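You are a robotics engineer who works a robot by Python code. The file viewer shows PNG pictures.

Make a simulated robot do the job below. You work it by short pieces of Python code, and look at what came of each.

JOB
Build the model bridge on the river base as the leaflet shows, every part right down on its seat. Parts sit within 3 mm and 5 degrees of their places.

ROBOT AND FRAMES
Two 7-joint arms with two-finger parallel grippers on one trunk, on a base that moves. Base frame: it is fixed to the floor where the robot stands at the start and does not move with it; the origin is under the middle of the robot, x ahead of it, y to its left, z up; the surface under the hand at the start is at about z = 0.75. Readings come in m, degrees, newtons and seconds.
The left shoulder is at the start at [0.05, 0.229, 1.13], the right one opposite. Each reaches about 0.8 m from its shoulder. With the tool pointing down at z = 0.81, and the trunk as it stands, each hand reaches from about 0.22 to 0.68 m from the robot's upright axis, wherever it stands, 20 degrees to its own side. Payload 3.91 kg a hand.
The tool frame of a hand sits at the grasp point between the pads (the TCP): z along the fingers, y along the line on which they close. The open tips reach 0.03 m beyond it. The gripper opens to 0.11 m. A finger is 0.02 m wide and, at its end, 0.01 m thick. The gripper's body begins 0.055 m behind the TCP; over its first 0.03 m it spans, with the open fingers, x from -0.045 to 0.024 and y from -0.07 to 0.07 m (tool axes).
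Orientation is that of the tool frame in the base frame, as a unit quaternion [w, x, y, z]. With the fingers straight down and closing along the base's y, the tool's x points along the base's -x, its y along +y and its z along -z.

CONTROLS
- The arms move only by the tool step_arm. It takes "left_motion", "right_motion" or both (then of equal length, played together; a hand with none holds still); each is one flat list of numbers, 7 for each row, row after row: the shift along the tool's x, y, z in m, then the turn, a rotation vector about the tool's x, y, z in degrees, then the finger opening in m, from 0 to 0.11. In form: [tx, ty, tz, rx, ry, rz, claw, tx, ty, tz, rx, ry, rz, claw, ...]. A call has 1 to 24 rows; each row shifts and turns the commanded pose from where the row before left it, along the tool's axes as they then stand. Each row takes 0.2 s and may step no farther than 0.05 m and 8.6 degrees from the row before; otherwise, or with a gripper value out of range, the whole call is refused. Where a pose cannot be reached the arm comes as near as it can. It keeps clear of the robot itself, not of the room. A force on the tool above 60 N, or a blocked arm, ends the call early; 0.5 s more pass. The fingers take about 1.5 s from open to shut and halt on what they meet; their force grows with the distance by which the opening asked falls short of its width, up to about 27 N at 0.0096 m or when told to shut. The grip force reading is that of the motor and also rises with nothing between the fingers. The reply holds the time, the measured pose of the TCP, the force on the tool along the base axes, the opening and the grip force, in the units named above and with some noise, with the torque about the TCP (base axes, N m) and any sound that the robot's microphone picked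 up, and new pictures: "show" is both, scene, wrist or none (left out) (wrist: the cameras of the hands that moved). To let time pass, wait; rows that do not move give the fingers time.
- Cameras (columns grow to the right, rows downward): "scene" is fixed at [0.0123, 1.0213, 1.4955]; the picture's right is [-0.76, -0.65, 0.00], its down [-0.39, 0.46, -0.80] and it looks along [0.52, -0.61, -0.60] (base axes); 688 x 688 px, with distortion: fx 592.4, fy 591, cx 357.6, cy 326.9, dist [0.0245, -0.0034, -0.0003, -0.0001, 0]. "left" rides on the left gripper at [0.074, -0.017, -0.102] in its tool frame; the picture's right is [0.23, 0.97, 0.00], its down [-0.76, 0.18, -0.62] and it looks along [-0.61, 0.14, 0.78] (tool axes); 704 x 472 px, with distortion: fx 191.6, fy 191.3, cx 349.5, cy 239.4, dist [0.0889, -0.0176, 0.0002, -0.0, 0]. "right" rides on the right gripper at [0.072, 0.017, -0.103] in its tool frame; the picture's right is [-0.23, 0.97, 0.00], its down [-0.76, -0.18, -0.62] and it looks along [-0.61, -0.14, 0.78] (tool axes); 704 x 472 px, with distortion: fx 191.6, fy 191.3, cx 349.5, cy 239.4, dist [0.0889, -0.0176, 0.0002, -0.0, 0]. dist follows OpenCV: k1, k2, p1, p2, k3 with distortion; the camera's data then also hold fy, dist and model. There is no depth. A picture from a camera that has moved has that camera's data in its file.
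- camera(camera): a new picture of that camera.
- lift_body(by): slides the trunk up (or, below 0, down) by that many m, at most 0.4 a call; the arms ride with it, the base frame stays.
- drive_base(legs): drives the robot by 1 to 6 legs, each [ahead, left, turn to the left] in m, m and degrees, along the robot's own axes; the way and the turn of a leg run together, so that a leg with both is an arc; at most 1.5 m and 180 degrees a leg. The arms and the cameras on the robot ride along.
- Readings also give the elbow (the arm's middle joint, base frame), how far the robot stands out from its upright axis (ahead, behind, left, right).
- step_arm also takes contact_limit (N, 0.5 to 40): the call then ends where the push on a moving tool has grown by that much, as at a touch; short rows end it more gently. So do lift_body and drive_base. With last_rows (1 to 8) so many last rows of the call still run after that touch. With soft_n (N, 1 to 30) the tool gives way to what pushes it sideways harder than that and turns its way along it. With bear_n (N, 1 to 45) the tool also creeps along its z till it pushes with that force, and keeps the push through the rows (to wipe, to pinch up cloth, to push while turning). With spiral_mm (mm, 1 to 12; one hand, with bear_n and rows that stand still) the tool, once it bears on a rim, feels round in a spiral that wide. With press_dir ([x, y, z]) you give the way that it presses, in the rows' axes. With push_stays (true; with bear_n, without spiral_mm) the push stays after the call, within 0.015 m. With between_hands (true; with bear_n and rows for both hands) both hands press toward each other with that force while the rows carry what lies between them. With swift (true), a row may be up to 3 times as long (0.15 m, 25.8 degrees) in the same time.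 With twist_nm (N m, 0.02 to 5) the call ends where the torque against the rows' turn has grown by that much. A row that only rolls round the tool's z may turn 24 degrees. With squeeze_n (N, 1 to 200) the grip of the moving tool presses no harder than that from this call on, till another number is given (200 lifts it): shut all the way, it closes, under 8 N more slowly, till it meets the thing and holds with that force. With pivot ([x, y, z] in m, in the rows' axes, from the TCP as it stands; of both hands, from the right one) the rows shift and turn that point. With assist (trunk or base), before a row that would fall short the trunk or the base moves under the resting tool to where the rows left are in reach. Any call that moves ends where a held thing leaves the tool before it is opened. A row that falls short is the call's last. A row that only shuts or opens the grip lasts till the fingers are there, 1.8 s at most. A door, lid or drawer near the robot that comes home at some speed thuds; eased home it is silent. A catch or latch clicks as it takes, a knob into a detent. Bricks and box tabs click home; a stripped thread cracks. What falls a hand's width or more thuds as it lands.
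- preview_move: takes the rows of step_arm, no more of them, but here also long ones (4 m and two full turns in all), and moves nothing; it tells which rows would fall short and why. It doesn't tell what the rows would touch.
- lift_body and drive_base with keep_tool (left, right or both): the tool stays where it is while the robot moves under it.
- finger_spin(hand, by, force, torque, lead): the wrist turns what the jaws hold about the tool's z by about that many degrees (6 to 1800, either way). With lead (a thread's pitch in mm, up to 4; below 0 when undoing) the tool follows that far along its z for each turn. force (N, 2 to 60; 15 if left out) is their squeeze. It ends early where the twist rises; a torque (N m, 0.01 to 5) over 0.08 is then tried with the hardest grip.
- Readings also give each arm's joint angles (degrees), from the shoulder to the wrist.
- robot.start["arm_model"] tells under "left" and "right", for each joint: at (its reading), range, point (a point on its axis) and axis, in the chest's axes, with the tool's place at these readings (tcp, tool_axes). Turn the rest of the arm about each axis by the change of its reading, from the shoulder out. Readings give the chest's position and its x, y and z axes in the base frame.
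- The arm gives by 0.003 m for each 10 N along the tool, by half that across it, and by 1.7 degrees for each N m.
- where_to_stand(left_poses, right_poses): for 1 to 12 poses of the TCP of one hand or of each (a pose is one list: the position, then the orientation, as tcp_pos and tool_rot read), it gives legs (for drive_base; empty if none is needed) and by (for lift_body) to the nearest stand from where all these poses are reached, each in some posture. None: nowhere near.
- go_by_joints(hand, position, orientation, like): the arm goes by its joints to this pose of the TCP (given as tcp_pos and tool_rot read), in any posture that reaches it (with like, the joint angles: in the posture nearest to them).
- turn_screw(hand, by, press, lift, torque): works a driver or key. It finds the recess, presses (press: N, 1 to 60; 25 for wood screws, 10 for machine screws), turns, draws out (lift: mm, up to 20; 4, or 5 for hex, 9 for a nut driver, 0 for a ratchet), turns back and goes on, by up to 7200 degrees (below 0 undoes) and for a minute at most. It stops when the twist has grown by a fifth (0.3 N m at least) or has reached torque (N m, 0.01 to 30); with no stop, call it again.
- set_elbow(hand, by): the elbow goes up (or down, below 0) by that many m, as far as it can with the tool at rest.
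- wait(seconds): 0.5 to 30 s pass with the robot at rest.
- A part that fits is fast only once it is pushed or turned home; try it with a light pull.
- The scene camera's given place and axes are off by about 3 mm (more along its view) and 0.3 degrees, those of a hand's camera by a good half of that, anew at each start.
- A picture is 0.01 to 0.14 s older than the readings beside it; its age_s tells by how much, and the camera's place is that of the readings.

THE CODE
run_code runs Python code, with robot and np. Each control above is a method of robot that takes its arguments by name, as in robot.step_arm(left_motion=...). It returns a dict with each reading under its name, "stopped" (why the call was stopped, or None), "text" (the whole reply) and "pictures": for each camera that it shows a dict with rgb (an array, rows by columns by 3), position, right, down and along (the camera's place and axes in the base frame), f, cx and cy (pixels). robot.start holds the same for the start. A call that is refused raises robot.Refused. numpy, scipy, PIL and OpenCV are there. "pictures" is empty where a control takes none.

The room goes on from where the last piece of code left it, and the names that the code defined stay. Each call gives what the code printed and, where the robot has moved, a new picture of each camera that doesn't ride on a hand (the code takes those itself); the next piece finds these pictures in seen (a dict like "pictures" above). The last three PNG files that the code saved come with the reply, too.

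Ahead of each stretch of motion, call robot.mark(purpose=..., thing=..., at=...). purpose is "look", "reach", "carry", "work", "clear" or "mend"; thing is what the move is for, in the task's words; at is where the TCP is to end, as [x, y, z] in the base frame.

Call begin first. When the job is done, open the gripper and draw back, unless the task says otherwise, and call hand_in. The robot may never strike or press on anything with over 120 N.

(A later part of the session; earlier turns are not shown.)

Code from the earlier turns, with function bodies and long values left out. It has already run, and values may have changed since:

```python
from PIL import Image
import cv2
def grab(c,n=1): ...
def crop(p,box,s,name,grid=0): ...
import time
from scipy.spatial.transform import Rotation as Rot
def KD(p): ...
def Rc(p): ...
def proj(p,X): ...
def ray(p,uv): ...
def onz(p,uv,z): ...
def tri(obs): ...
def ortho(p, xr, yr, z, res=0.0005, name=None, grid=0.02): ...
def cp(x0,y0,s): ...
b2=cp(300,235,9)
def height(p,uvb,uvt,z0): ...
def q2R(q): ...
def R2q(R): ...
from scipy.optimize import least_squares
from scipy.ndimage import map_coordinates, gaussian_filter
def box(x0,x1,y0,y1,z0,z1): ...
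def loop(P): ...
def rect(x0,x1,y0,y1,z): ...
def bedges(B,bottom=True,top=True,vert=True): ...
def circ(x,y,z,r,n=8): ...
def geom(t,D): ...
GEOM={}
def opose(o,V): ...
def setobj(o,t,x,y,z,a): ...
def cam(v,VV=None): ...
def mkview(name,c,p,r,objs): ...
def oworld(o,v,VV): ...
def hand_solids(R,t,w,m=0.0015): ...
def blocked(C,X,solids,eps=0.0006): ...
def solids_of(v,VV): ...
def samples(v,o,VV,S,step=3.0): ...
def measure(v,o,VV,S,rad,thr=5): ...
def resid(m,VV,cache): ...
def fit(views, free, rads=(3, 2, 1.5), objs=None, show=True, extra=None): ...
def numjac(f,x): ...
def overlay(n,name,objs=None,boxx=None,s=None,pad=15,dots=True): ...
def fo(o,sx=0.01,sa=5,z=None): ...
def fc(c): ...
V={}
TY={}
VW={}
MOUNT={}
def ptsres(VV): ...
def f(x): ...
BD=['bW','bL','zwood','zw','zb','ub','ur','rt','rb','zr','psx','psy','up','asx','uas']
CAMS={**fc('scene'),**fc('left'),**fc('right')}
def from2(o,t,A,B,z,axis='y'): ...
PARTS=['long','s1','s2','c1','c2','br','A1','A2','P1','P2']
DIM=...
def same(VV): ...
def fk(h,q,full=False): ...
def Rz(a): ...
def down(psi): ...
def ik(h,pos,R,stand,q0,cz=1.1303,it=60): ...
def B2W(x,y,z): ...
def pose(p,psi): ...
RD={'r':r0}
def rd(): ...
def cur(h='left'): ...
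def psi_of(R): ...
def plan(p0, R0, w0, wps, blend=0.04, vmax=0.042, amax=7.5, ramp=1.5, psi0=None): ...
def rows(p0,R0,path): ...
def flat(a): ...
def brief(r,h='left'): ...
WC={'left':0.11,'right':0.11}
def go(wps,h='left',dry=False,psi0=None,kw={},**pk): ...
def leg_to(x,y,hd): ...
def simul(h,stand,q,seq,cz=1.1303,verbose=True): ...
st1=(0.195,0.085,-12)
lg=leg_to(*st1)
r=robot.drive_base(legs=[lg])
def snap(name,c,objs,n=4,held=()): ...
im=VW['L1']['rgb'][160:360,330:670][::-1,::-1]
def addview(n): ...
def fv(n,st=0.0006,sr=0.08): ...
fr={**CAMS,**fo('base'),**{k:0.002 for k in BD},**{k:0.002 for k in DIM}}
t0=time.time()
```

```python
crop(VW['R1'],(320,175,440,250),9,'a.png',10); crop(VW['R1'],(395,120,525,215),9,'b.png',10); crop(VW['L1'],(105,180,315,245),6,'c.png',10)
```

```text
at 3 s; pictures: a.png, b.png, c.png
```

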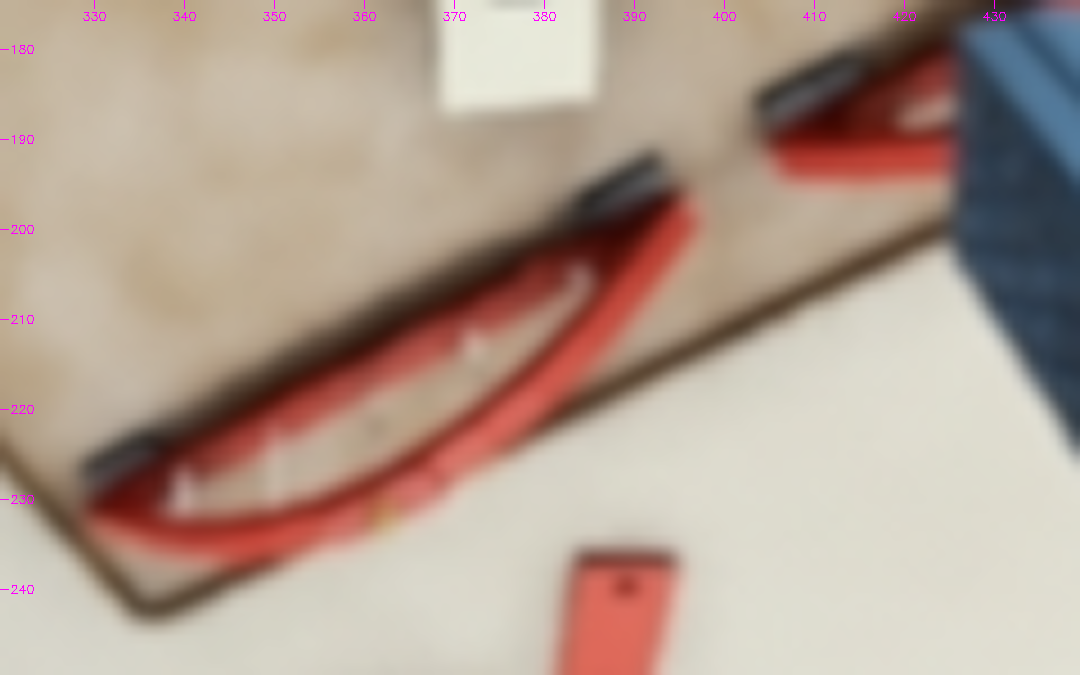

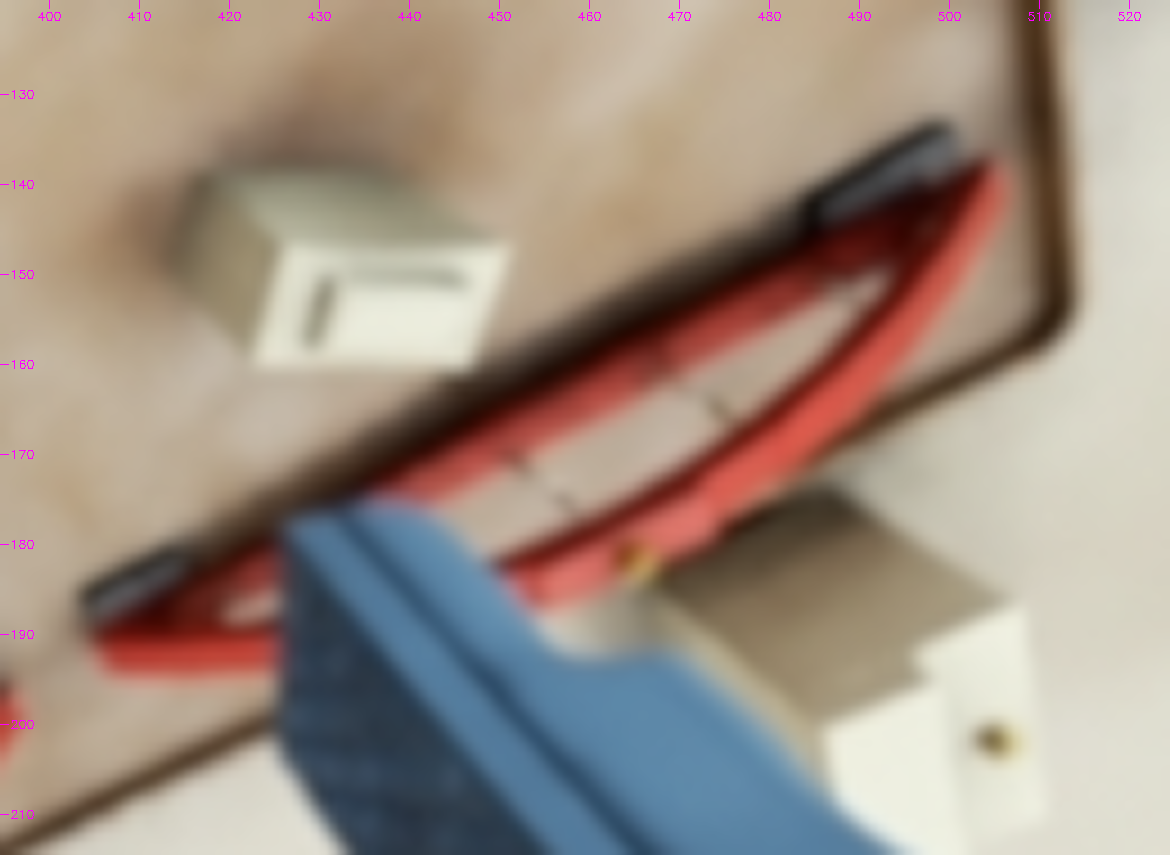

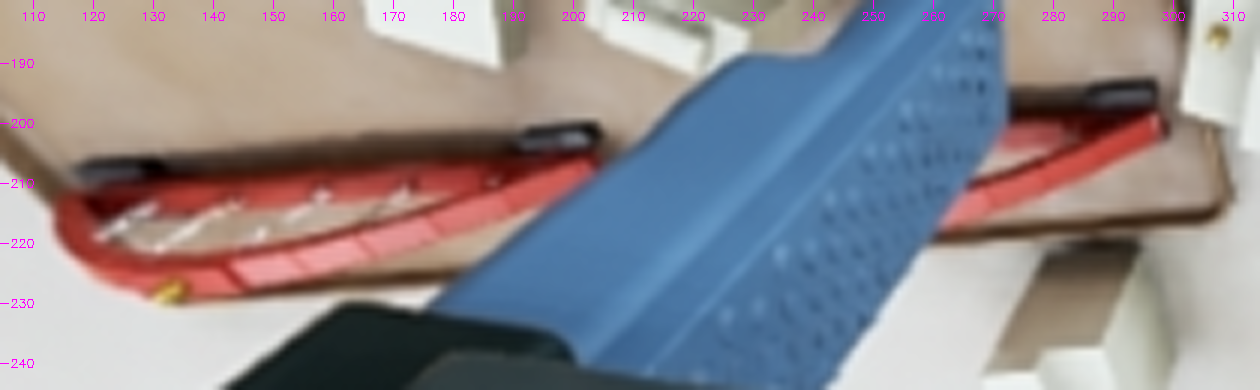

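```python
sc=cam(VW['S0']); r1=cam(VW['R1']); l1=cam(VW['L1'])
ra=cp(320,175,9); rb_=cp(395,120,9); lc=cp(105,180,6); s11=cp(340,210,11)
g2=tri([(sc,s11(835,120)),(r1,ra(383,512)),(l1,lc(172,292))]); print('pin arch2',g2)
g1=tri([(sc,s11(338,500)),(r1,rb_(637,562))]); print('pin arch1',g1)
print('arch1 left end',tri([(r1,rb_(998,172)),(l1,lc(1160,124))]))
print('arch2 left end',tri([(r1,ra(688,205)),(l1,lc(595,162)),(sc,s11(618,540))]))
print('rails',tri([(r1,rb_(888,185)),(l1,lc(1122,96))]),tri([(r1,ra(622,195)),(l1,lc(560,137))]),tri([(r1,ra(122,460)),(l1,lc(120,170)),(sc,s11(1005,287))]))
print('pinA1',tri([(sc,b2(213,215)),(r1,rb_(997,741))]))
```

```text
pin arch2 (array([ 0.7576, -0.0737,  0.8361]), [array([0. , 0.2]), array([0.2, 0.5]), array([-0.3, -0.4])])
pin arch1 (array([0.7339, 0.1276, 0.8357]), [array([0., 0.]), array([0. , 0.1])])
arch1 left end (array([0.7207, 0.2183, 0.7715]), [array([0.1, 0.4]), array([-0. , -0.3])])
arch2 left end (array([0.7459, 0.0155, 0.7713]), [array([ 0.2, -0.3]), array([-0.7,  0.6]), array([-0. ,  0.5])])
rails (array([0.7163, 0.2038, 0.7628]), [array([-0.1, -0.5]), array([0. , 0.4])]) (array([0.7417, 0.0011, 0.7605]), [array([-0.1, -0.3]), array([0.1, 0.4])]) (array([ 0.7592, -0.1508,  0.763 ]), [array([-0. , -0.1]), array([-0.5,  0.1]), array([-0.2,  0.2])])
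pinA1 (array([0.815 , 0.1939, 0.8244]), [array([0.2, 0.2]), array([0.2, 0.3])])
at 3 s; pictures: none, as the robot has not moved
```

```python
def rel2w(p):
    x,y,h=rd()['robot x, y, heading']; return Rz(h)@np.array(p)+[x,y,0]
def pick_pose(o,zl,dpsi,dxy=(0,0)):
    R,t=opose(o,V); return R@np.array([dxy[0],dxy[1],zl])+t, V[o+'.a']+dpsi
gA,psA=pick_pose('A1',0.062,90)
pl,Rl=cur('left'); pr,Rr=cur('right')
paL=plan(pl,Rl,0.11,[(gA+[-0.01,0,0.13],psA+6,0.085),(gA+[0,0,0.07],psA,0.082)],psi0=168,blend=0.06)
paR=plan(pr,Rr,0.11,[(rel2w([.27,-.38,1.04]),138,0.11)],psi0=168)
n=max(len(paL),len(paR)); print(len(paL),len(paR))
paL+= [paL[-1]]*(n-len(paL)); paR+=[paR[-1]]*(n-len(paR))
mL=flat(rows(pl,Rl,paL)); mR=flat(rows(pr,Rr,paR))
pv=robot.preview_move(left_motion=mL,right_motion=mR); print(pv)
```

```text
12 11
{'stopped': None, 'text': 'every row is in reach', 'every row is in reach': '', 'pictures': {}}
at 3 s; pictures: scene
```

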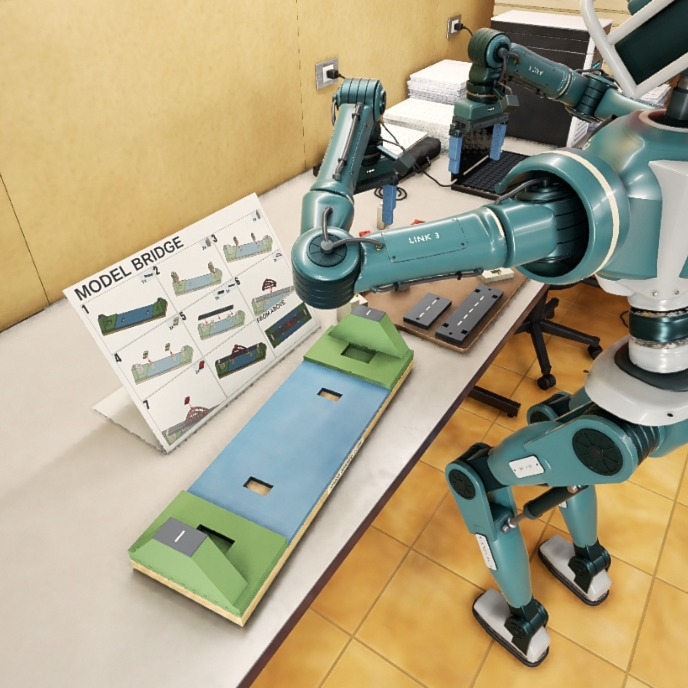

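```python
robot.mark(purpose='reach',thing='first abutment',at=[float(x) for x in gA])
r=robot.step_arm(left_motion=mL,right_motion=mR); RD['r']=r; WC['left']=0.082; brief(r); brief(r,'right'); print(paL[-1][0])
v=snap('L2','left',['A1','A2','P2','P1','br','c1','s1','base']); print(v['tt'])
Image.fromarray(v['rgb']).save('a.png'); overlay('L2','b.png',objs=['A1'],pad=40)
```

```text
t=6.4 stopped=None tcp=[0.8149, 0.1812, 0.885] psi=98.03 zaxis=[-0.0058  0.0024] F=[0.6, -0.4, 1.0] mean=None M=[0.0, 0.0, 0.01] w=0.082 gf=0.0 q=[77.1, 28.7, -75.7, 61.7, 76.4, -91.8, -39.0] elbow=[0.5837, 0.3731, 1.0676] base=[0.1937, 0.0843, -11.9] chest=[0.1925, 0.0862, 1.1289]
   >> left joints allow a turn about the tool's z of: [130.0, -210.0]
   >> right joints allow a turn about the tool's z of: [280.0, -60.0]
t=6.4 stopped=None tcp=[0.3781, -0.3403, 1.0384] psi=137.91 zaxis=[-0.0007 -0.0019] F=[-0.1, -1.0, 0.4] mean=None M=[-0.01, 0.01, 0.0] w=0.1101 gf=0.0 q=[99.3, 96.5, -75.6, 132.6, -74.5, 107.9, -111.3] elbow=[0.1148, -0.4494, 1.1318] base=[0.1937, 0.0843, -11.9] chest=[0.1925, 0.0862, 1.1289]
   >> left joints allow a turn about the tool's z of: [130.0, -210.0]
   >> right joints allow a turn about the tool's z of: [280.0, -60.0]
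[0.8155 0.1822 0.885 ]
[0.8152 0.1831 0.8838]
b.png box (272, 100, 425, 259) s 6
at 6 s; pictures: scene, a.png, b.png
```

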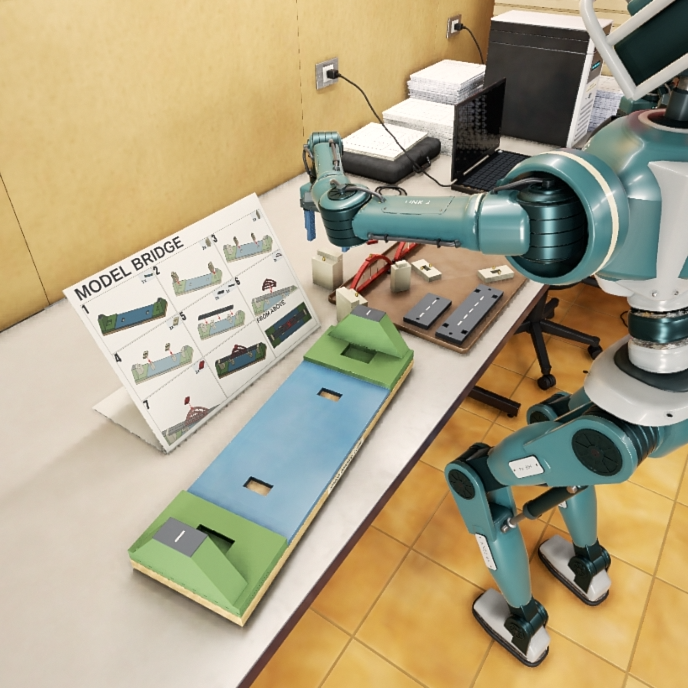

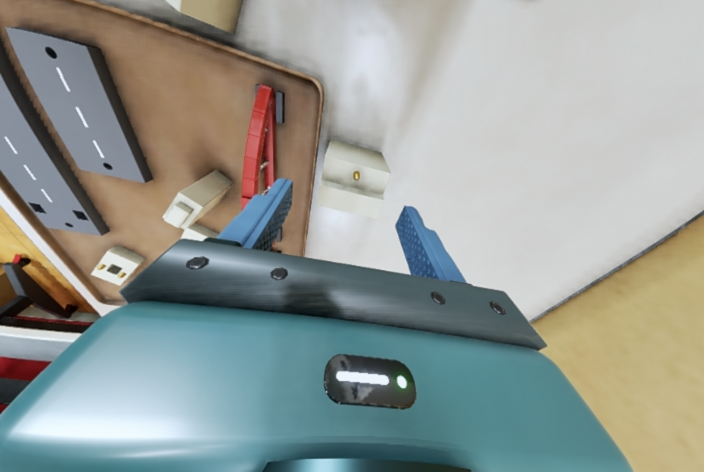

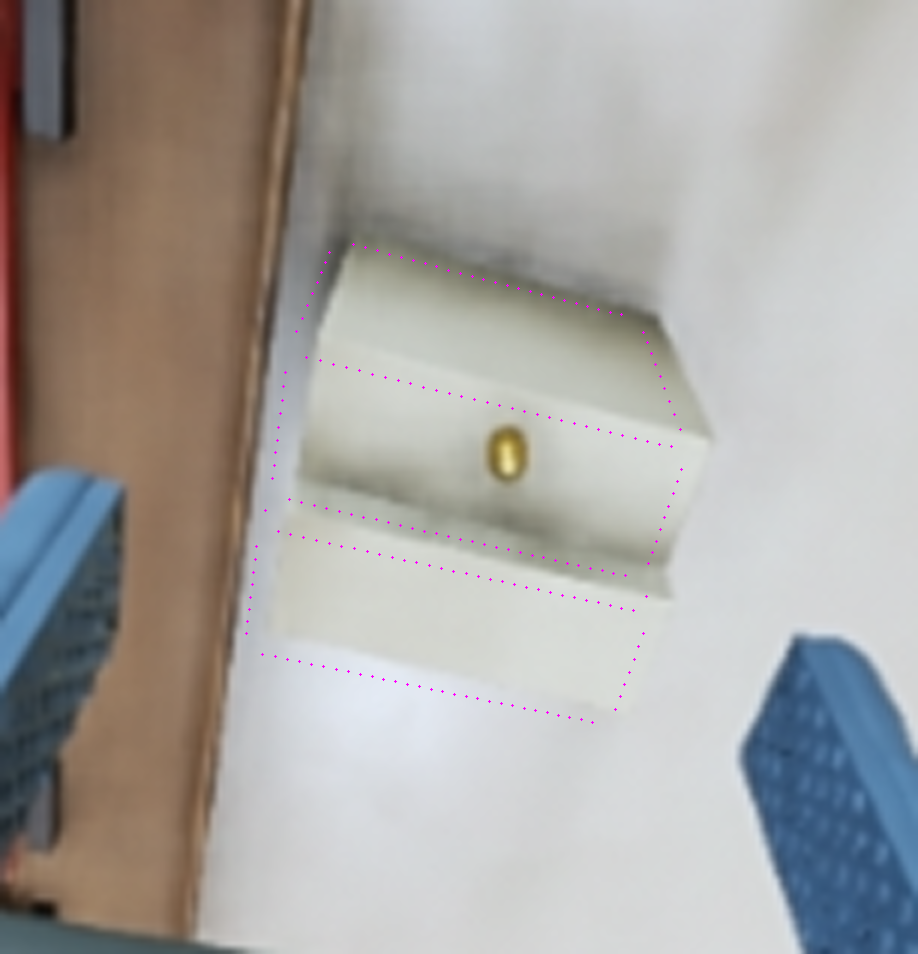

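```python
for n in ('L0','L1','L2','R0','R1'):
    v=VW[n]; h=v['cam']; R=q2R(v['rd'][h+'_tool_rot']); t=np.array(v['rd'][h+'_tcp_pos'])
    mn=np.array([0.074,-0.017,-0.102]) if h=='left' else np.array([0.072,0.017,-0.103])
    print(n,'tool',R.T@(v['pg']-t),'world diff',(v['pg']-t-v['Rt']@mn)*1000,'rot diff',Rot.from_matrix(v['Rt']@R.T).as_rotvec(degrees=True))
r=robot.wait(seconds=0.5); RD['r']=r; brief(r); p=robot.camera(camera='left')['pictures']['left']; print(p['position'],VW['L2']['pg'],p['along'],VW['L2']['Rg'][2])
crop(VW['L2'],(205,165,305,265),10,'a.png',10); crop(VW['L2'],(380,195,480,295),10,'b.png',10)
```

```text
L0 tool [ 0.0715 -0.0165 -0.1018] world diff [ 2.4659  0.548  -0.2   ] rot diff [0. 0. 0.]
L1 tool [ 0.0722 -0.0173 -0.1014] world diff [ 1.4808 -0.5415 -0.7196] rot diff [0.0088 0.1287 0.0989]
L2 tool [ 0.0736 -0.0157 -0.1005] world diff [ 1.1354 -0.4882 -1.4267] rot diff [-0.1093  0.0719 -0.0861]
R0 tool [ 0.0729  0.0175 -0.1026] world diff [-0.9  0.5 -0.4] rot diff [0. 0. 0.]
R1 tool [ 0.0731  0.0188 -0.1033] world diff [-0.7094  1.849   0.3235] rot diff [-0.0641 -0.024  -0.0017]
t=6.9 stopped=None tcp=[0.8148, 0.1812, 0.8853] psi=98.03 zaxis=[-0.0058  0.0024] F=[0.7, -0.3, 0.4] mean=[-0.03, 0.16, -0.34] M=[0.04, 0.01, -0.02] w=0.082 gf=0.0 q=[77.1, 28.7, -75.7, 61.7, 76.4, -91.8, -38.9] elbow=[0.5837, 0.3731, 1.0676] base=[0.1937, 0.0843, -11.9] chest=[0.1925, 0.0862, 1.1289]
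[0.7895 0.2516 0.986 ] [0.7897 0.2516 0.9858] [ 0.2192 -0.5818 -0.7833] [ 0.2182 -0.5816 -0.7837]
at 7 s; pictures: scene, a.png, b.png
```

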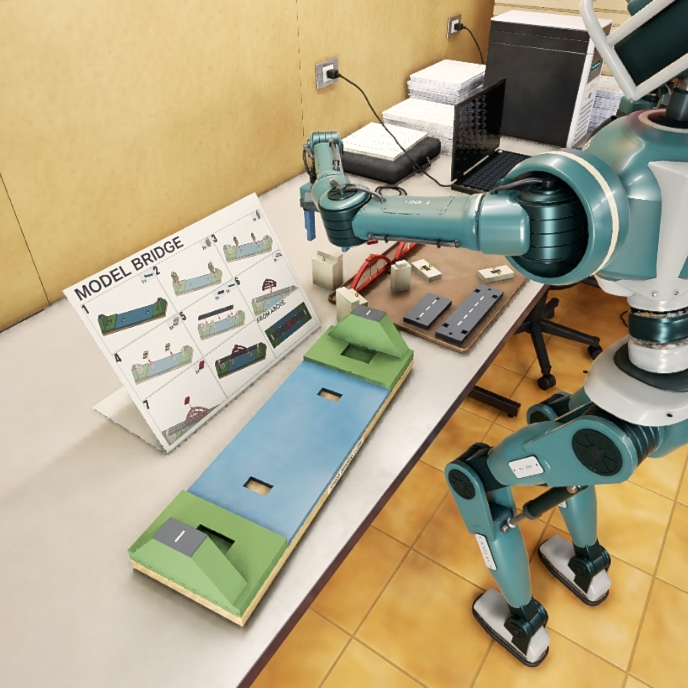

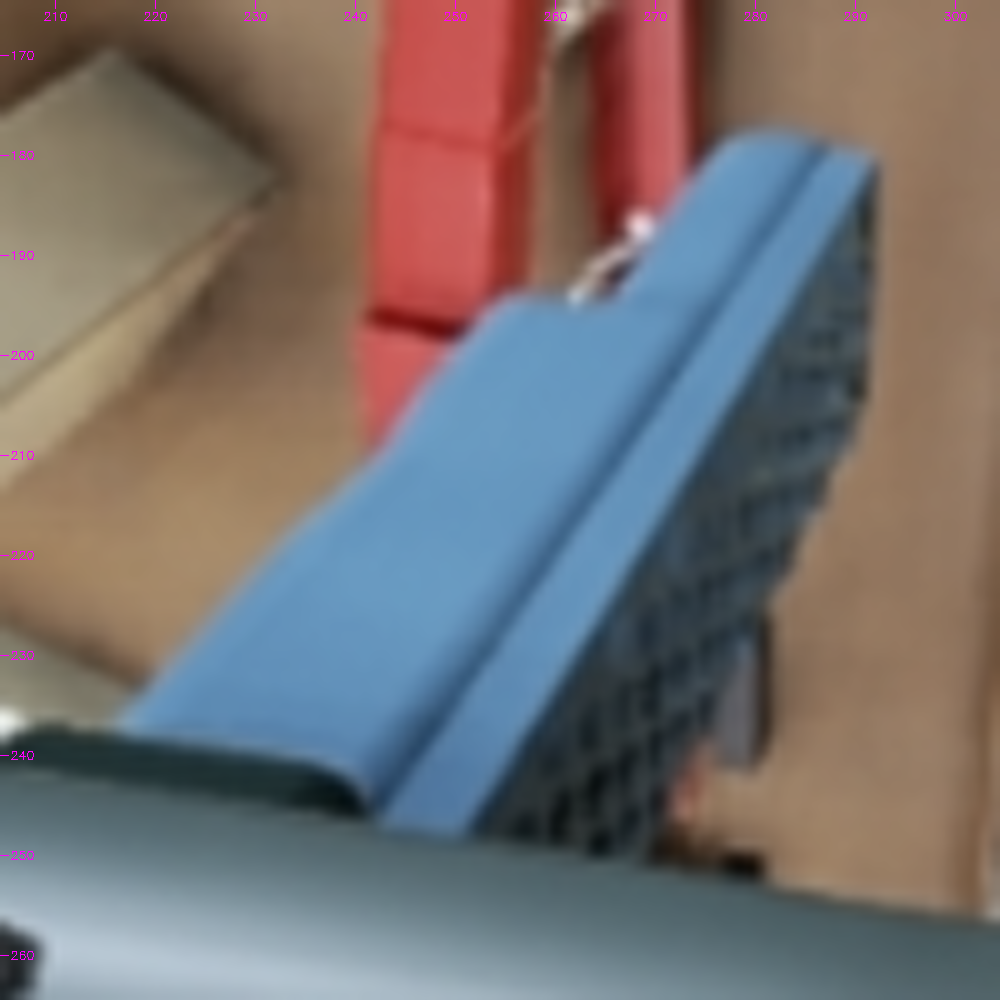

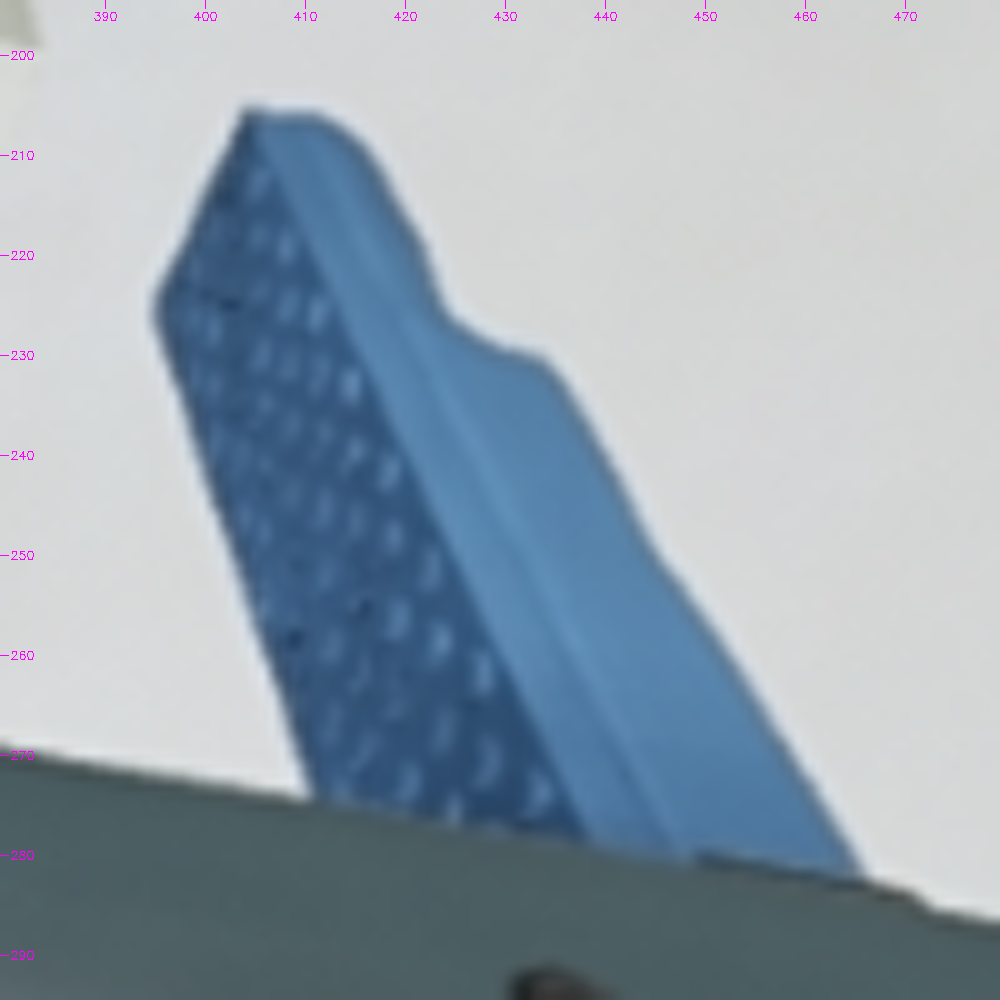

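```python
src=r'''
def tool(v,VV=None):
    VV=VV or V; n=v['name']; R,t=v['Rt'],v['tt']
    if n+'.dx' in VV:
        t=t+np.array([VV[n+'.d'+k] for k in 'xyz']); R=Rot.from_rotvec(np.radians([VV[n+'.w'+k] for k in 'xyz'])).as_matrix()@R
    return R,t
def cam(v,VV=None):
    VV=VV or V; c=v['cam']; R=v['Rg']; pg=v['pg']
    if c!='scene':
        Rt,tt=tool(v,VV); R=MOUNT[c][0].T@Rt.T; pg=tt+Rt@MOUNT[c][1]
    dr=np.array([VV[c+'.r'+k] for k in 'xyz']); dt=np.array([VV[c+'.t'+k] for k in 'xyz'])
    p={k:v[k] for k in ('rgb','f','fy','cx','cy','dist')}; p['position']=pg+R.T@dt
    p['right'],p['down'],p['along']=Rot.from_rotvec(np.radians(dr)).as_matrix()@R
    return p
def oworld(o,v,VV):
    R,t=opose(o,VV)
    if o in v['held']:
        Rt,tt=tool(v,VV); return Rt@R, Rt@t+tt
    return R,t
def solids_of(v,VV):
    S=[]
    for o in v['objs']+v['occ']:
        R,t=oworld(o,v,VV); S+=[B@R.T+t for B in geom(TY[o],VV)[0]]
    if v['cam']!='scene': S+=hand_solids(*tool(v,VV),v['w'])
    else:
        for h in ('left','right'): S+=hand_solids(q2R(v['rd'][h+'_tool_rot']),np.array(v['rd'][h+'_tcp_pos']),v['rd'][h+'_width'],0.004)
    return S
def addfing(n):
    v=VW[n]; o='f_'+n; w=v['w']
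    def g(D):
        E=[]
        for s in (1,-1):
            y=s*(w/2+D['fo']); a,z=D['fw'],D['ft']
            E+=[([a,y,-0.04],[a,y,z]),([-a,y,-0.04],[-a,y,z]),([a,y,z],[-a,y,z])]
        return [],np.array(E)
    GEOM[o]=g; setobj(o,o,0,0,0,0)
    if o not in v['objs']: v['objs'].append(o); v['held'].append(o)
_samples=samples
def samples(v,o,VV,S,step=3.0): return _samples(v,o,VV,[] if o.startswith('f_') else S,step)
def mkview(name,c,p,r,objs):
    v=dict(p); v['name']=name; v['cam']=c; v['Rg']=Rc(p); v['pg']=np.array(p['position']); v['objs']=list(objs); v['rd']=r; v['held']=[]; v['occ']=[]; v['mask']=[]
    v['g']=np.stack([gaussian_filter(p['rgb'][...,i].astype(float),0.5) for i in range(3)])
    if c!='scene':
        v['Rt']=(MOUNT[c][0]@v['Rg']).T; v['tt']=v['pg']-v['Rt']@MOUNT[c][1]; v['w']=r[c+'_width']
        for k in 'xyz': V[name+'.d'+k]=0.; V[name+'.w'+k]=0.
    VW[name]=v; return v
'''
open('lib4.py','w').write(src); exec(src)
MOUNT['left']=(MOUNT['left'][0],np.array([0.074,-0.017,-0.102])); MOUNT['right']=(MOUNT['right'][0],np.array([0.072,0.017,-0.103]))
for n in ('L0','L1','L2','R0','R1'):
    v=VW[n]; v['tt']=v['pg']-v['Rt']@MOUNT[v['cam']][1]
V.update(fo=0.,fw=0.01,ft=0.03)
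for n in ('L0','L1','L2'): addfing(n)
for k in 'xyz': V['left.t'+k]=0.; V['left.r'+k]=0.
M=fit(['L0','L1','L2'],{**fc('left'),'fo':0.0003,'fw':0.0005,'ft':0.0003},objs=['f_L0','f_L1','f_L2'],rads=(4,3,2,1.5))
overlay('L2','a.png',objs=['f_L2']); overlay('L1','b.png',objs=['f_L1'])
```

```text
L0/f_L0 n66 0.07; L1/f_L1 n66 0.07; L2/f_L2 n58 0.26
left.tx=-0.4±0.4, left.ty=3.1±0.6, left.tz=0.7±0.8, left.rx=0.07±0.17, left.ry=0.06±0.16, left.rz=-0.10±0.17, fo=-0.1±0.2, fw=10.0±0.1, ft=30.0±0.3
a.png box (249, 168, 449, 284) s 6
b.png box (214, 163, 476, 289) s 4
at 7 s; pictures: a.png, b.png
```

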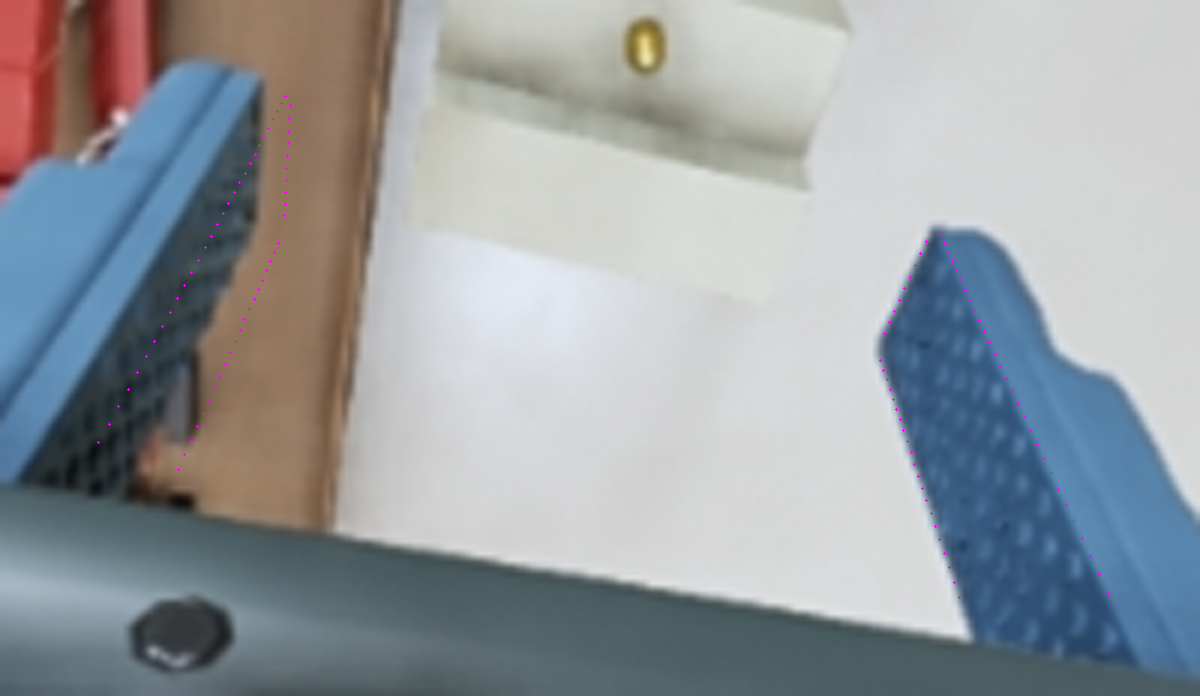

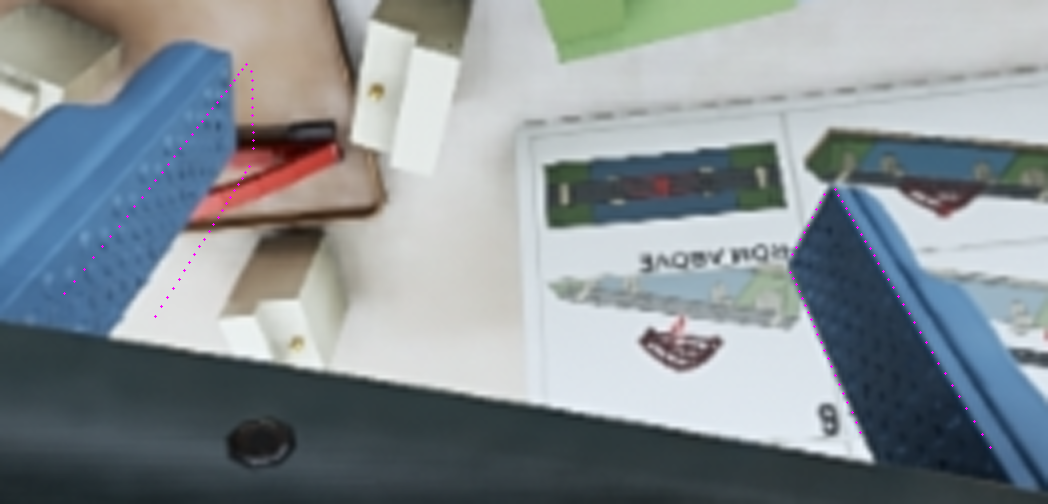

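```python
for k in 'xyz': V['left.t'+k]=0.; V['left.r'+k]=0.
v=VW['L2']; p=cam(v); Rt,tt=tool(v)
fa=cp(205,165,10); fb=cp(380,195,10)
def totool(uv,axis,val):
    d=Rt.T@ray(p,uv)[0]; c_=Rt.T@(p['position']-tt); return (c_+d*(val-c_[axis])/d[axis])*1000
for nm,uv in (('L near',fa(877,160)),('L far',fa(868,400)),('R near',fb(245,104)),('R far',fb(152,308))):
    print(nm,totool(uv,2,0.03),totool(uv,1,-0.041 if nm[0]=='L' else 0.041))
for nm,uv in (('L near',fa(470,835)),('L far',fa(655,858)),('R near',fb(597,845)),('R far',fb(316,800))):
    print(nm,totool(uv,1,-0.041 if nm[0]=='L' else 0.041),totool(uv,0,0.01 if 'near' in nm else -0.01))
```

```text
L near [ 13.8495 -44.0468  30.    ] [ 20.6254 -41.      15.1303]
L far [ -5.2953 -44.0461  30.    ] [  3.6355 -41.      15.1333]
R near [13.7125 39.8248 30.    ] [12.4657 41.     32.7298]
R far [-5.564  39.9614 30.    ] [-7.0148 41.     32.4069]
L near [ 20.6513 -41.     -48.5575] [ 10.     -45.7917 -37.8875]
L far [  2.0003 -41.     -29.5088] [-10.     -45.0001 -17.4267]
R near [ 12.729   41.     -41.0616] [ 10.      43.5833 -38.3474]
R far [ -6.9902  41.     -21.6796] [-10.      43.1554 -18.6947]
at 7 s; pictures: none, as the robot has not moved
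```

```python
d=MOUNT['left'][0].T@np.array([-0.0042,0.0021,0]); 
for k,x in zip('xyz',d): V['left.t'+k]=x
V.update(fo=0.001,fw=0.0096,ft=0.03)
def fc(c):
    st,sr=(0.004,0.3) if c=='scene' else (0.003,0.25)
    d={c+'.t'+k:(0.,st) for k in 'xyz'}; d.update({c+'.r'+k:(0.,sr) for k in 'xyz'}); return d
CAMS={**fc('scene'),**fc('left'),**fc('right')}
FING={'fo':(0,0.001),'fw':(0.01,0.0007),'ft':(0.03,0.0005)}
M=fit(['L0','L1','L2'],{**fc('left'),**FING},objs=['f_L0','f_L1','f_L2'],rads=(3,2,1.5))
overlay('L2','a.png',objs=['f_L2'])
VW['L2']['objs']=['A1','A2','P2','c2','s1','long','f_L2']
overlay('L2','b.png',boxx=(0,0,420,300))
```

```text
L0/f_L0 n102 0.10; L1/f_L1 n93 0.10; L2/f_L2 n92 0.13
left.tx=1.3±0.4, left.ty=3.8±0.5, left.tz=2.5±1.0, left.rx=-0.03±0.16, left.ry=0.05±0.14, left.rz=0.14±0.11, fo=1.0±0.3, fw=9.8±0.1, ft=30.0±0.5
a.png box (241, 166, 449, 285) s 6
b.png box (0, 0, 420, 300) s 3
at 7 s; pictures: a.png, b.png
```

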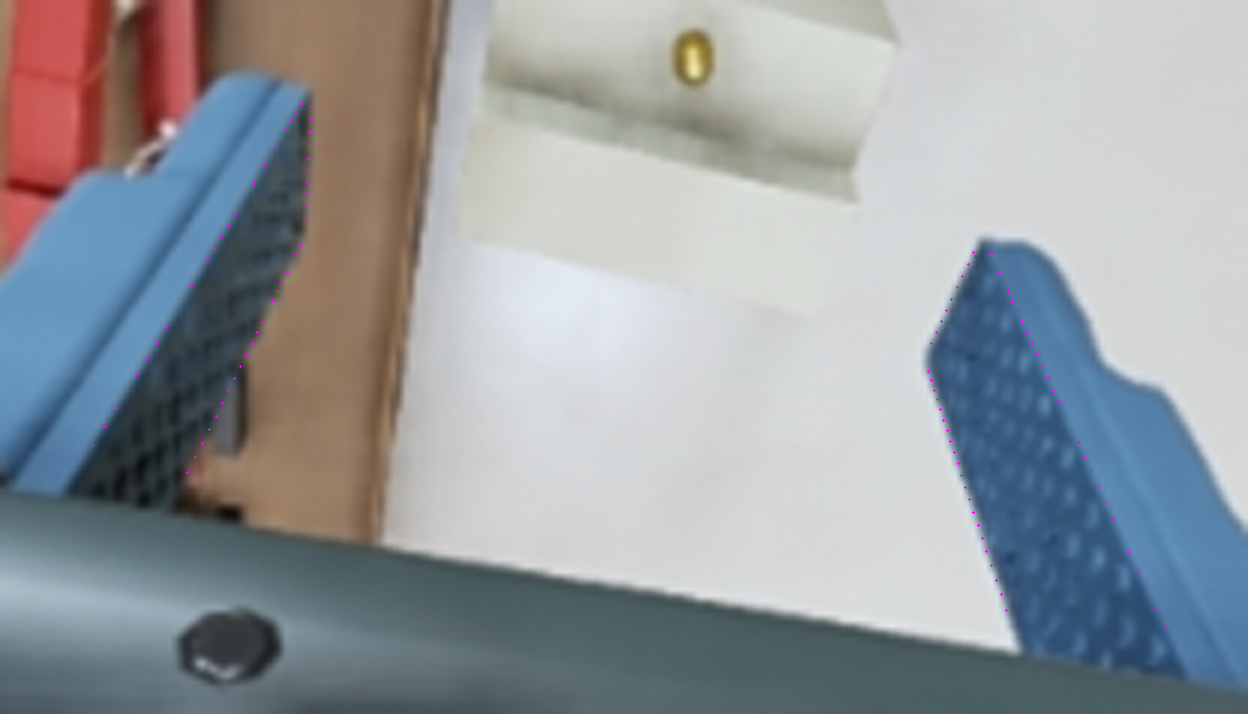

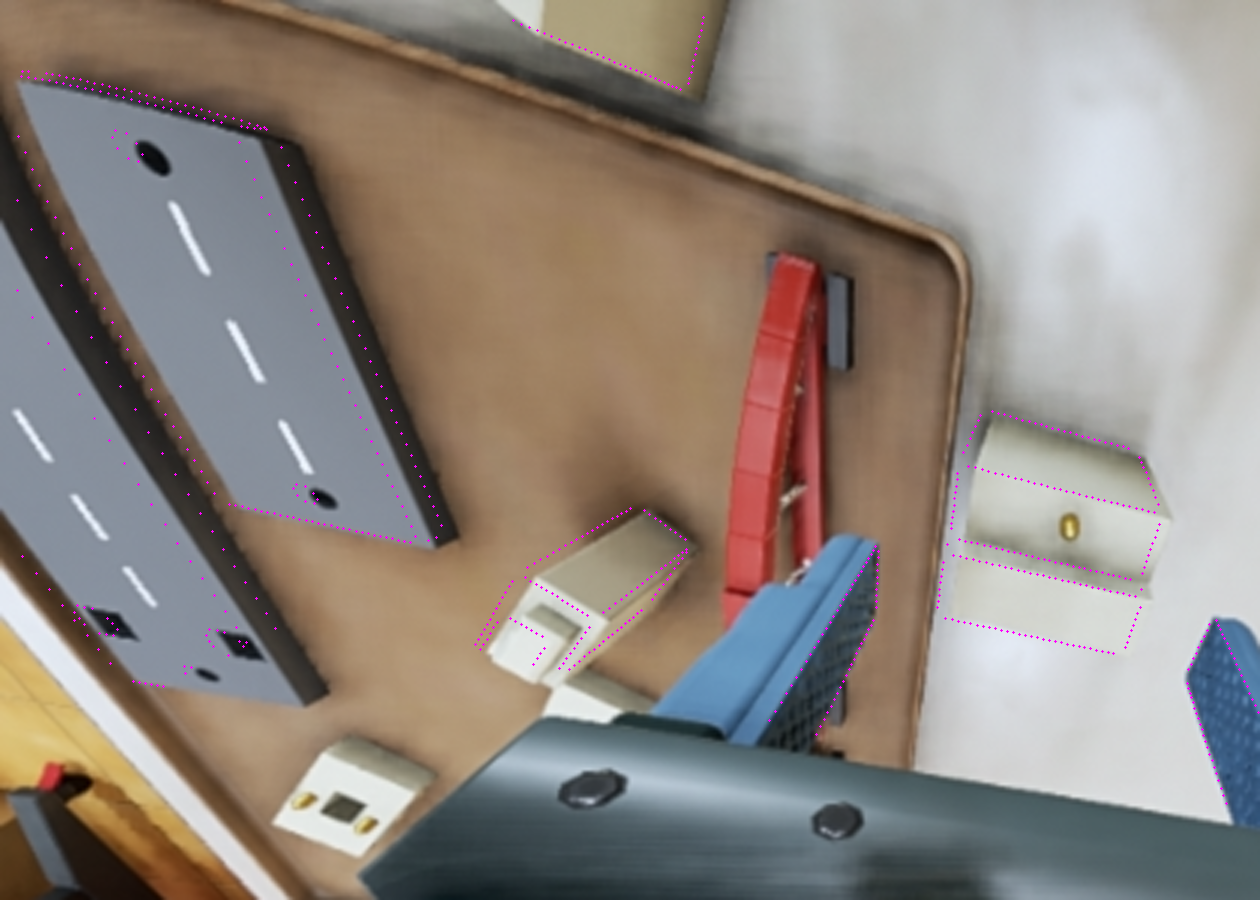

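```python
l3=cp(0,0,3)
man=[('s1',[0,V['shy'],V['dh']],l3(153,158)),('s1',[0,-V['shy'],V['dh']],l3(322,498)),('long',[0,-V['lhy'],V['dh']],l3(207,675)),('A1',[V['ax'],V['ay'],V['ah']],l3(1172,520)),('A1',[-V['ax'],-V['ay'],V['ah2']],l3(950,620)),('A2',[-V['ax'],V['ay'],0],l3(703,100))]
def manfit(n,man,st=0.005,sr=0.5):
    ks=list(fv(n)); sg=np.array([st]*3+[sr]*3)
    def f(x):
        VV=dict(V); VV.update(zip(ks,x*sg)); p=cam(VW[n],VV); out=[]
        for o,X,uv in man:
            R,t=oworld(o,VW[n],VV); out+=list(proj(p,R@np.array(X)+t)-uv)
        return np.r_[out,x]
    s=least_squares(f,np.zeros(6),loss='soft_l1'); V.update(zip(ks,s.x*sg)); print(s.x*sg,s.fun[:-6])
manfit('L2',man)
VW['L2']['objs']=['A1','P2','c2','s1','long','f_L2']
for n in ('L0','L1','L2'): fit([n],fv(n,0.005,0.5),rads=(4,3,2))
fr={**CAMS,**FING,**fo('base'),**{k:0.002 for k in BD},**{k:0.002 for k in DIM}}
for o in PARTS: fr.update(fo(o,z=0.005))
for n in ('L0','R0','L1','R1','L2'): fr.update(fv(n,0.001,0.12))
t0=time.time(); M=fit(['S0','L0','R0','L1','R1','L2'],fr,rads=(2,1.5),extra=same); print(time.time()-t0)
overlay('L2','b.png',boxx=(0,0,420,300))
```

```text
[-0.0034  0.0003  0.0011  0.0883  0.0848 -0.0339] [-0.8878 -0.9428  0.42    0.2475  0.3396  0.0235  0.244  -0.2643 -0.6034 -0.1296  0.2259  1.1904]
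L0/base n271 0.16; L0/long n87 0.19; L0/s1 n16 0.21; L0/s2 n35 0.04; L0/c2 n72 0.18; L0/f_L0 n102 0.10
L0.dx=-2.8±0.7, L0.dy=0.5±0.5, L0.dz=0.9±0.5, L0.wx=0.00±0.04, L0.wy=0.07±0.16, L0.wz=-0.14±0.03
L1/base n330 0.13; L1/long n165 0.17; L1/s1 n98 0.16; L1/s2 n96 0.08; L1/c1 n61 0.14; L1/c2 n109 0.09; L1/P2 n37 0.18; L1/A1 n21 0.21; L1/A2 n41 0.12; L1/f_L1 n94 0.10
L1.dx=-3.5±0.4, L1.dy=-0.3±0.2, L1.dz=1.5±0.1, L1.wx=0.01±0.02, L1.wy=0.18±0.08, L1.wz=-0.14±0.02
L2/A1 n96 0.35; L2/P2 n80 0.62; L2/s1 n180 0.30; L2/long n63 0.35; L2/f_L2 n93 0.13
L2.dx=-3.1±0.3, L2.dy=0.1±0.3, L2.dz=2.3±0.6, L2.wx=0.36±0.09, L2.wy=0.02±0.10, L2.wz=-0.08±0.05
S0/base n472 0.13; S0/long n64 0.13; S0/s1 n48 0.06; S0/c1 n28 0.10; S0/br n15 0.15; S0/A1 n55 0.09; S0/A2 n26 0.19; S0/P1 n21 0.09; S0/P2 n33 0.27; L0/base n263 0.16; L0/long n85 0.15; L0/s1 n15 0.14; L0/s2 n38 0.06; L0/c2 n71 0.18; L0/f_L0 n101 0.11; R0/base n208 0.10; R0/long n113 0.27; R0/s1 n36 0.27; R0/s2 n22 0.16; R0/c1 n25 0.28; R0/c2 n29 0.15; R0/P2 n12 0.25; R0/A2 n8 0.47; L1/base n330 0.13; L1/long n164 0.18; L1/s1 n101 0.18; L1/s2 n98 0.11; L1/c1 n60 0.16; L1/c2 n108 0.10; L1/P2 n36 0.28; L1/A1 n19 0.25; L1/A2 n40 0.09; L1/f_L1 n93 0.11; R1/base n58 0.09; R1/long n64 0.13; R1/s1 n131 0.20; R1/s2 n42 0.19; R1/c1 n53 0.16; R1/c2 n68 0.28; R1/P2 n38 0.26; R1/A1 n21 0.28; R1/A2 n149 0.20; R1/br n10 0.17; L2/A1 n95 0.20; L2/P2 n75 0.09; L2/s1 n179 0.10; L2/long n65 0.24; L2/f_L2 n92 0.13
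scene.tx=1.8±2.1, scene.ty=-0.3±1.6, scene.tz=-0.0±2.1, scene.rx=-0.02±0.07, scene.ry=-0.09±0.10, scene.rz=0.31±0.10, left.tx=1.3±0.2, left.ty=4.4±0.4, left.tz=1.6±0.8, left.rx=-0.19±0.09, left.ry=0.08±0.08, left.rz=0.07±0.08, right.tx=-0.1±1.2, right.ty=1.5±1.2, right.tz=4.0±1.1, right.rx=0.16±0.13, right.ry=-0.02±0.12, right.rz=-0.01±0.11, fo=1.2±0.3, fw=9.9±0.1, ft=29.8±0.5, base.x=511.0±0.9, base.y=583.6±0.8, base.a=14.17±0.10, bW=88.5±0.2, bL=278.0±0.5, zwood=22.7±0.8, zw=32.0±0.7, zb=41.8±0.7, ub=169.4±0.3, ur=245.3±0.5, rt=27.5±0.3, rb=79.4±0.4, zr=110.9±0.7, psx=20.2±0.3, psy=10.2±0.2, up=109.5±0.3, asx=29.2±0.2, uas=203.7±0.4, ax=28.9±0.2, ay=20.1±0.2, ah=68.5±0.6, ah2=80.0±0.6, awt=20.0±0.4, px=20.1±0.3, py=10.1±0.1, ph=62.3±0.5, tx=12.4±0.9, ty=6.0±0.4, th=8.6±0.8, cx=38.1±0.2, cy=18.2±0.1, ch=13.1±0.3, csx=11.9±0.5, csy=5.7±0.3, dx=28.9±0.1, dh=11.5±0.2, sy=56.1±0.2, shy=45.3±0.2, hr=3.4±0.1, ly=108.9±0.3, lhy=97.8±0.4, qx=20.9±0.2, qy=77.9±0.3, qa=5.3±0.2, qb=6.3±0.2, rx=29.2±1.4, ry=15.1±0.7, rh=8.1±1.1, rhx=21.0±2.0, long.x=499.5±0.7, long.y=75.6±0.7, long.a=7.20±0.12, long.z=756.3±0.8, s1.x=573.3±0.7, s1.y=130.3±0.7, s1.a=7.17±0.16, s1.z=756.3±0.8, s2.x=695.0±1.1, s2.y=-260.6±1.4, s2.a=69.27±0.38, s2.z=752.4±0.9, c1.x=672.2±0.9, c1.y=-1.4±0.8, c1.a=-19.49±0.58, c1.z=756.3±0.8, c2.x=539.7±0.9, c2.y=-96.7±1.0, c2.a=60.57±0.35, c2.z=756.3±0.8, br.x=886.8±1.9, br.y=-46.6±1.6, br.a=-26.18±3.04, br.z=752.4±0.9, A1.x=818.6±0.8, A1.y=182.3±0.7, A1.a=7.09±0.57, A1.z=752.3±0.9, A2.x=671.4±0.7, A2.y=266.3±0.7, A2.a=163.80±0.42, A2.z=752.4±0.9, P1.x=903.9±2.2, P1.y=-128.0±2.9, P1.a=-74.78±2.10, P1.z=752.4±0.9, P2.x=674.9±0.7, P2.y=95.9±0.7, P2.a=-116.61±0.57, P2.z=756.3±0.8, L0.dx=0.3±0.7, L0.dy=0.5±0.7, L0.dz=-0.1±0.6, L0.wx=0.00±0.07, L0.wy=-0.04±0.10, L0.wz=-0.04±0.07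, R0.dx=-0.1±0.8, R0.dy=-0.4±0.8, R0.dz=0.4±0.8, R0.wx=-0.02±0.09, R0.wy=-0.02±0.10, R0.wz=0.01±0.09, L1.dx=-0.3±0.6, L1.dy=-0.1±0.6, L1.dz=0.2±0.6, L1.wx=-0.02±0.06, L1.wy=0.04±0.09, L1.wz=-0.03±0.07, R1.dx=0.5±0.8, R1.dy=0.2±0.8, R1.dz=-0.7±0.8, R1.wx=0.01±0.10, R1.wy=-0.01±0.10, R1.wz=-0.01±0.09, L2.dx=-0.6±0.8, L2.dy=-0.1±0.7, L2.dz=0.8±0.7, L2.wx=0.09±0.09, L2.wy=-0.03±0.09, L2.wz=0.01±0.09
51.00439763069153
b.png box (0, 0, 420, 300) s 3
at 7 s; pictures: b.png
```

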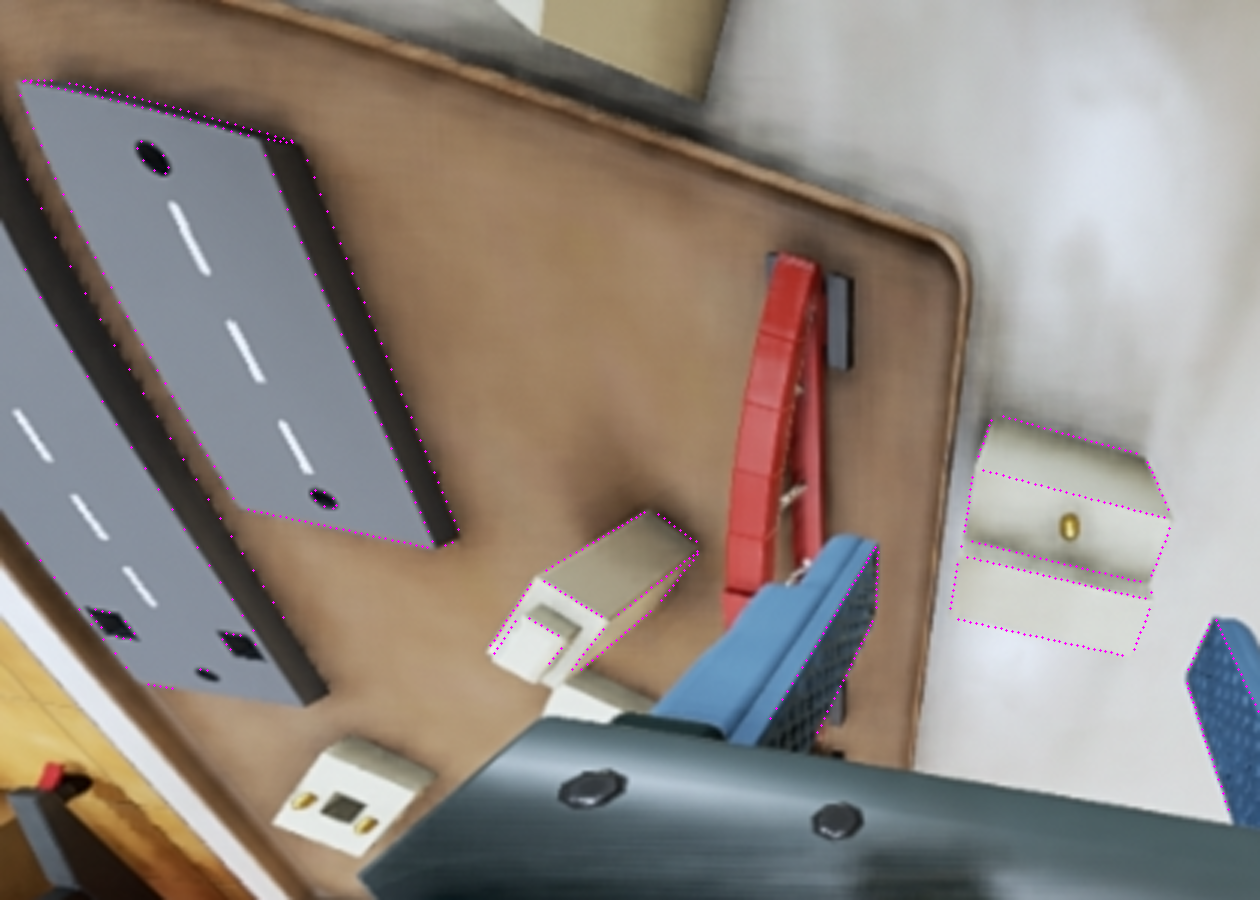

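```python
def gov(v,wps,tail=(),kw={},dry=False,psi0=None,**pk):
    # move from the pose measured in view v (the hand has not moved since)
    p0,R0=tool(v)[::-1] if v is not None else cur()
    pa=plan(p0,R0,WC['left'],wps,psi0=psi0 if psi0 is not None else wps[0][1],**pk); rw=rows(p0,R0,pa)
    for w in tail: rw=np.r_[rw,[[0,0,0,0,0,0,w]]]
    if dry:
        if len(rw)>24: rw2=rows(p0,R0,[pa[int(round(i))] for i in np.linspace(0,len(pa)-1,24)])
        else: rw2=rw
        print(len(rw),'rows;',robot.preview_move(left_motion=flat(rw2))['text']); return pa
    for i in range(0,len(rw),24):
        r=robot.step_arm(left_motion=flat(rw[i:i+24]),**kw); RD['r']=r
        if r['stopped']: break
    WC['left']=float(rw[-1][6]); brief(r); return r
print(tool(VW['L2']))
gA,psA=pick_pose('A1',0.062,90); print(gA,psA)
robot.mark(purpose='reach',thing='first abutment',at=[float(x) for x in gA])
r=gov(VW['L2'],[(gA+[0,0,0.045],psA,0.078),(gA,psA,0.075)],tail=[0.04],vmax=0.03,blend=0.015)
v=snap('L3','left',['A1','P2','s1','long']); addfing('L3'); print(tool(v))
overlay('L3','a.png',boxx=(0,0,520,330))
```

```text
(array([[-0.1383,  0.9904, -0.0065],
       [ 0.9904,  0.1383,  0.0021],
       [ 0.003 , -0.0061, -1.    ]]), array([0.8154, 0.1806, 0.8843]))
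[0.8186 0.1823 0.8143] 97.08915308600827
t=8.6 stopped=None tcp=[0.819, 0.1817, 0.8146] psi=96.97 zaxis=[0.0056 0.0003] F=[0.3, -0.7, 0.6] mean=None M=[0.03, -0.04, 0.02] w=0.0578 gf=27.9 q=[70.9, 26.4, -76.6, 56.3, 73.1, -84.1, -42.7] elbow=[0.58, 0.3621, 1.0417] base=[0.1937, 0.0843, -11.9] chest=[0.1925, 0.0862, 1.1289]
   >> left joints allow a turn about the tool's z of: [130.0, -220.0]
(array([[-0.1219,  0.9925,  0.0032],
       [ 0.9925,  0.1219, -0.0016],
       [-0.002 ,  0.003 , -1.    ]]), array([0.8201, 0.1825, 0.8154]))
a.png box (0, 0, 520, 330) s 2
at 9 s; pictures: scene, a.png
```

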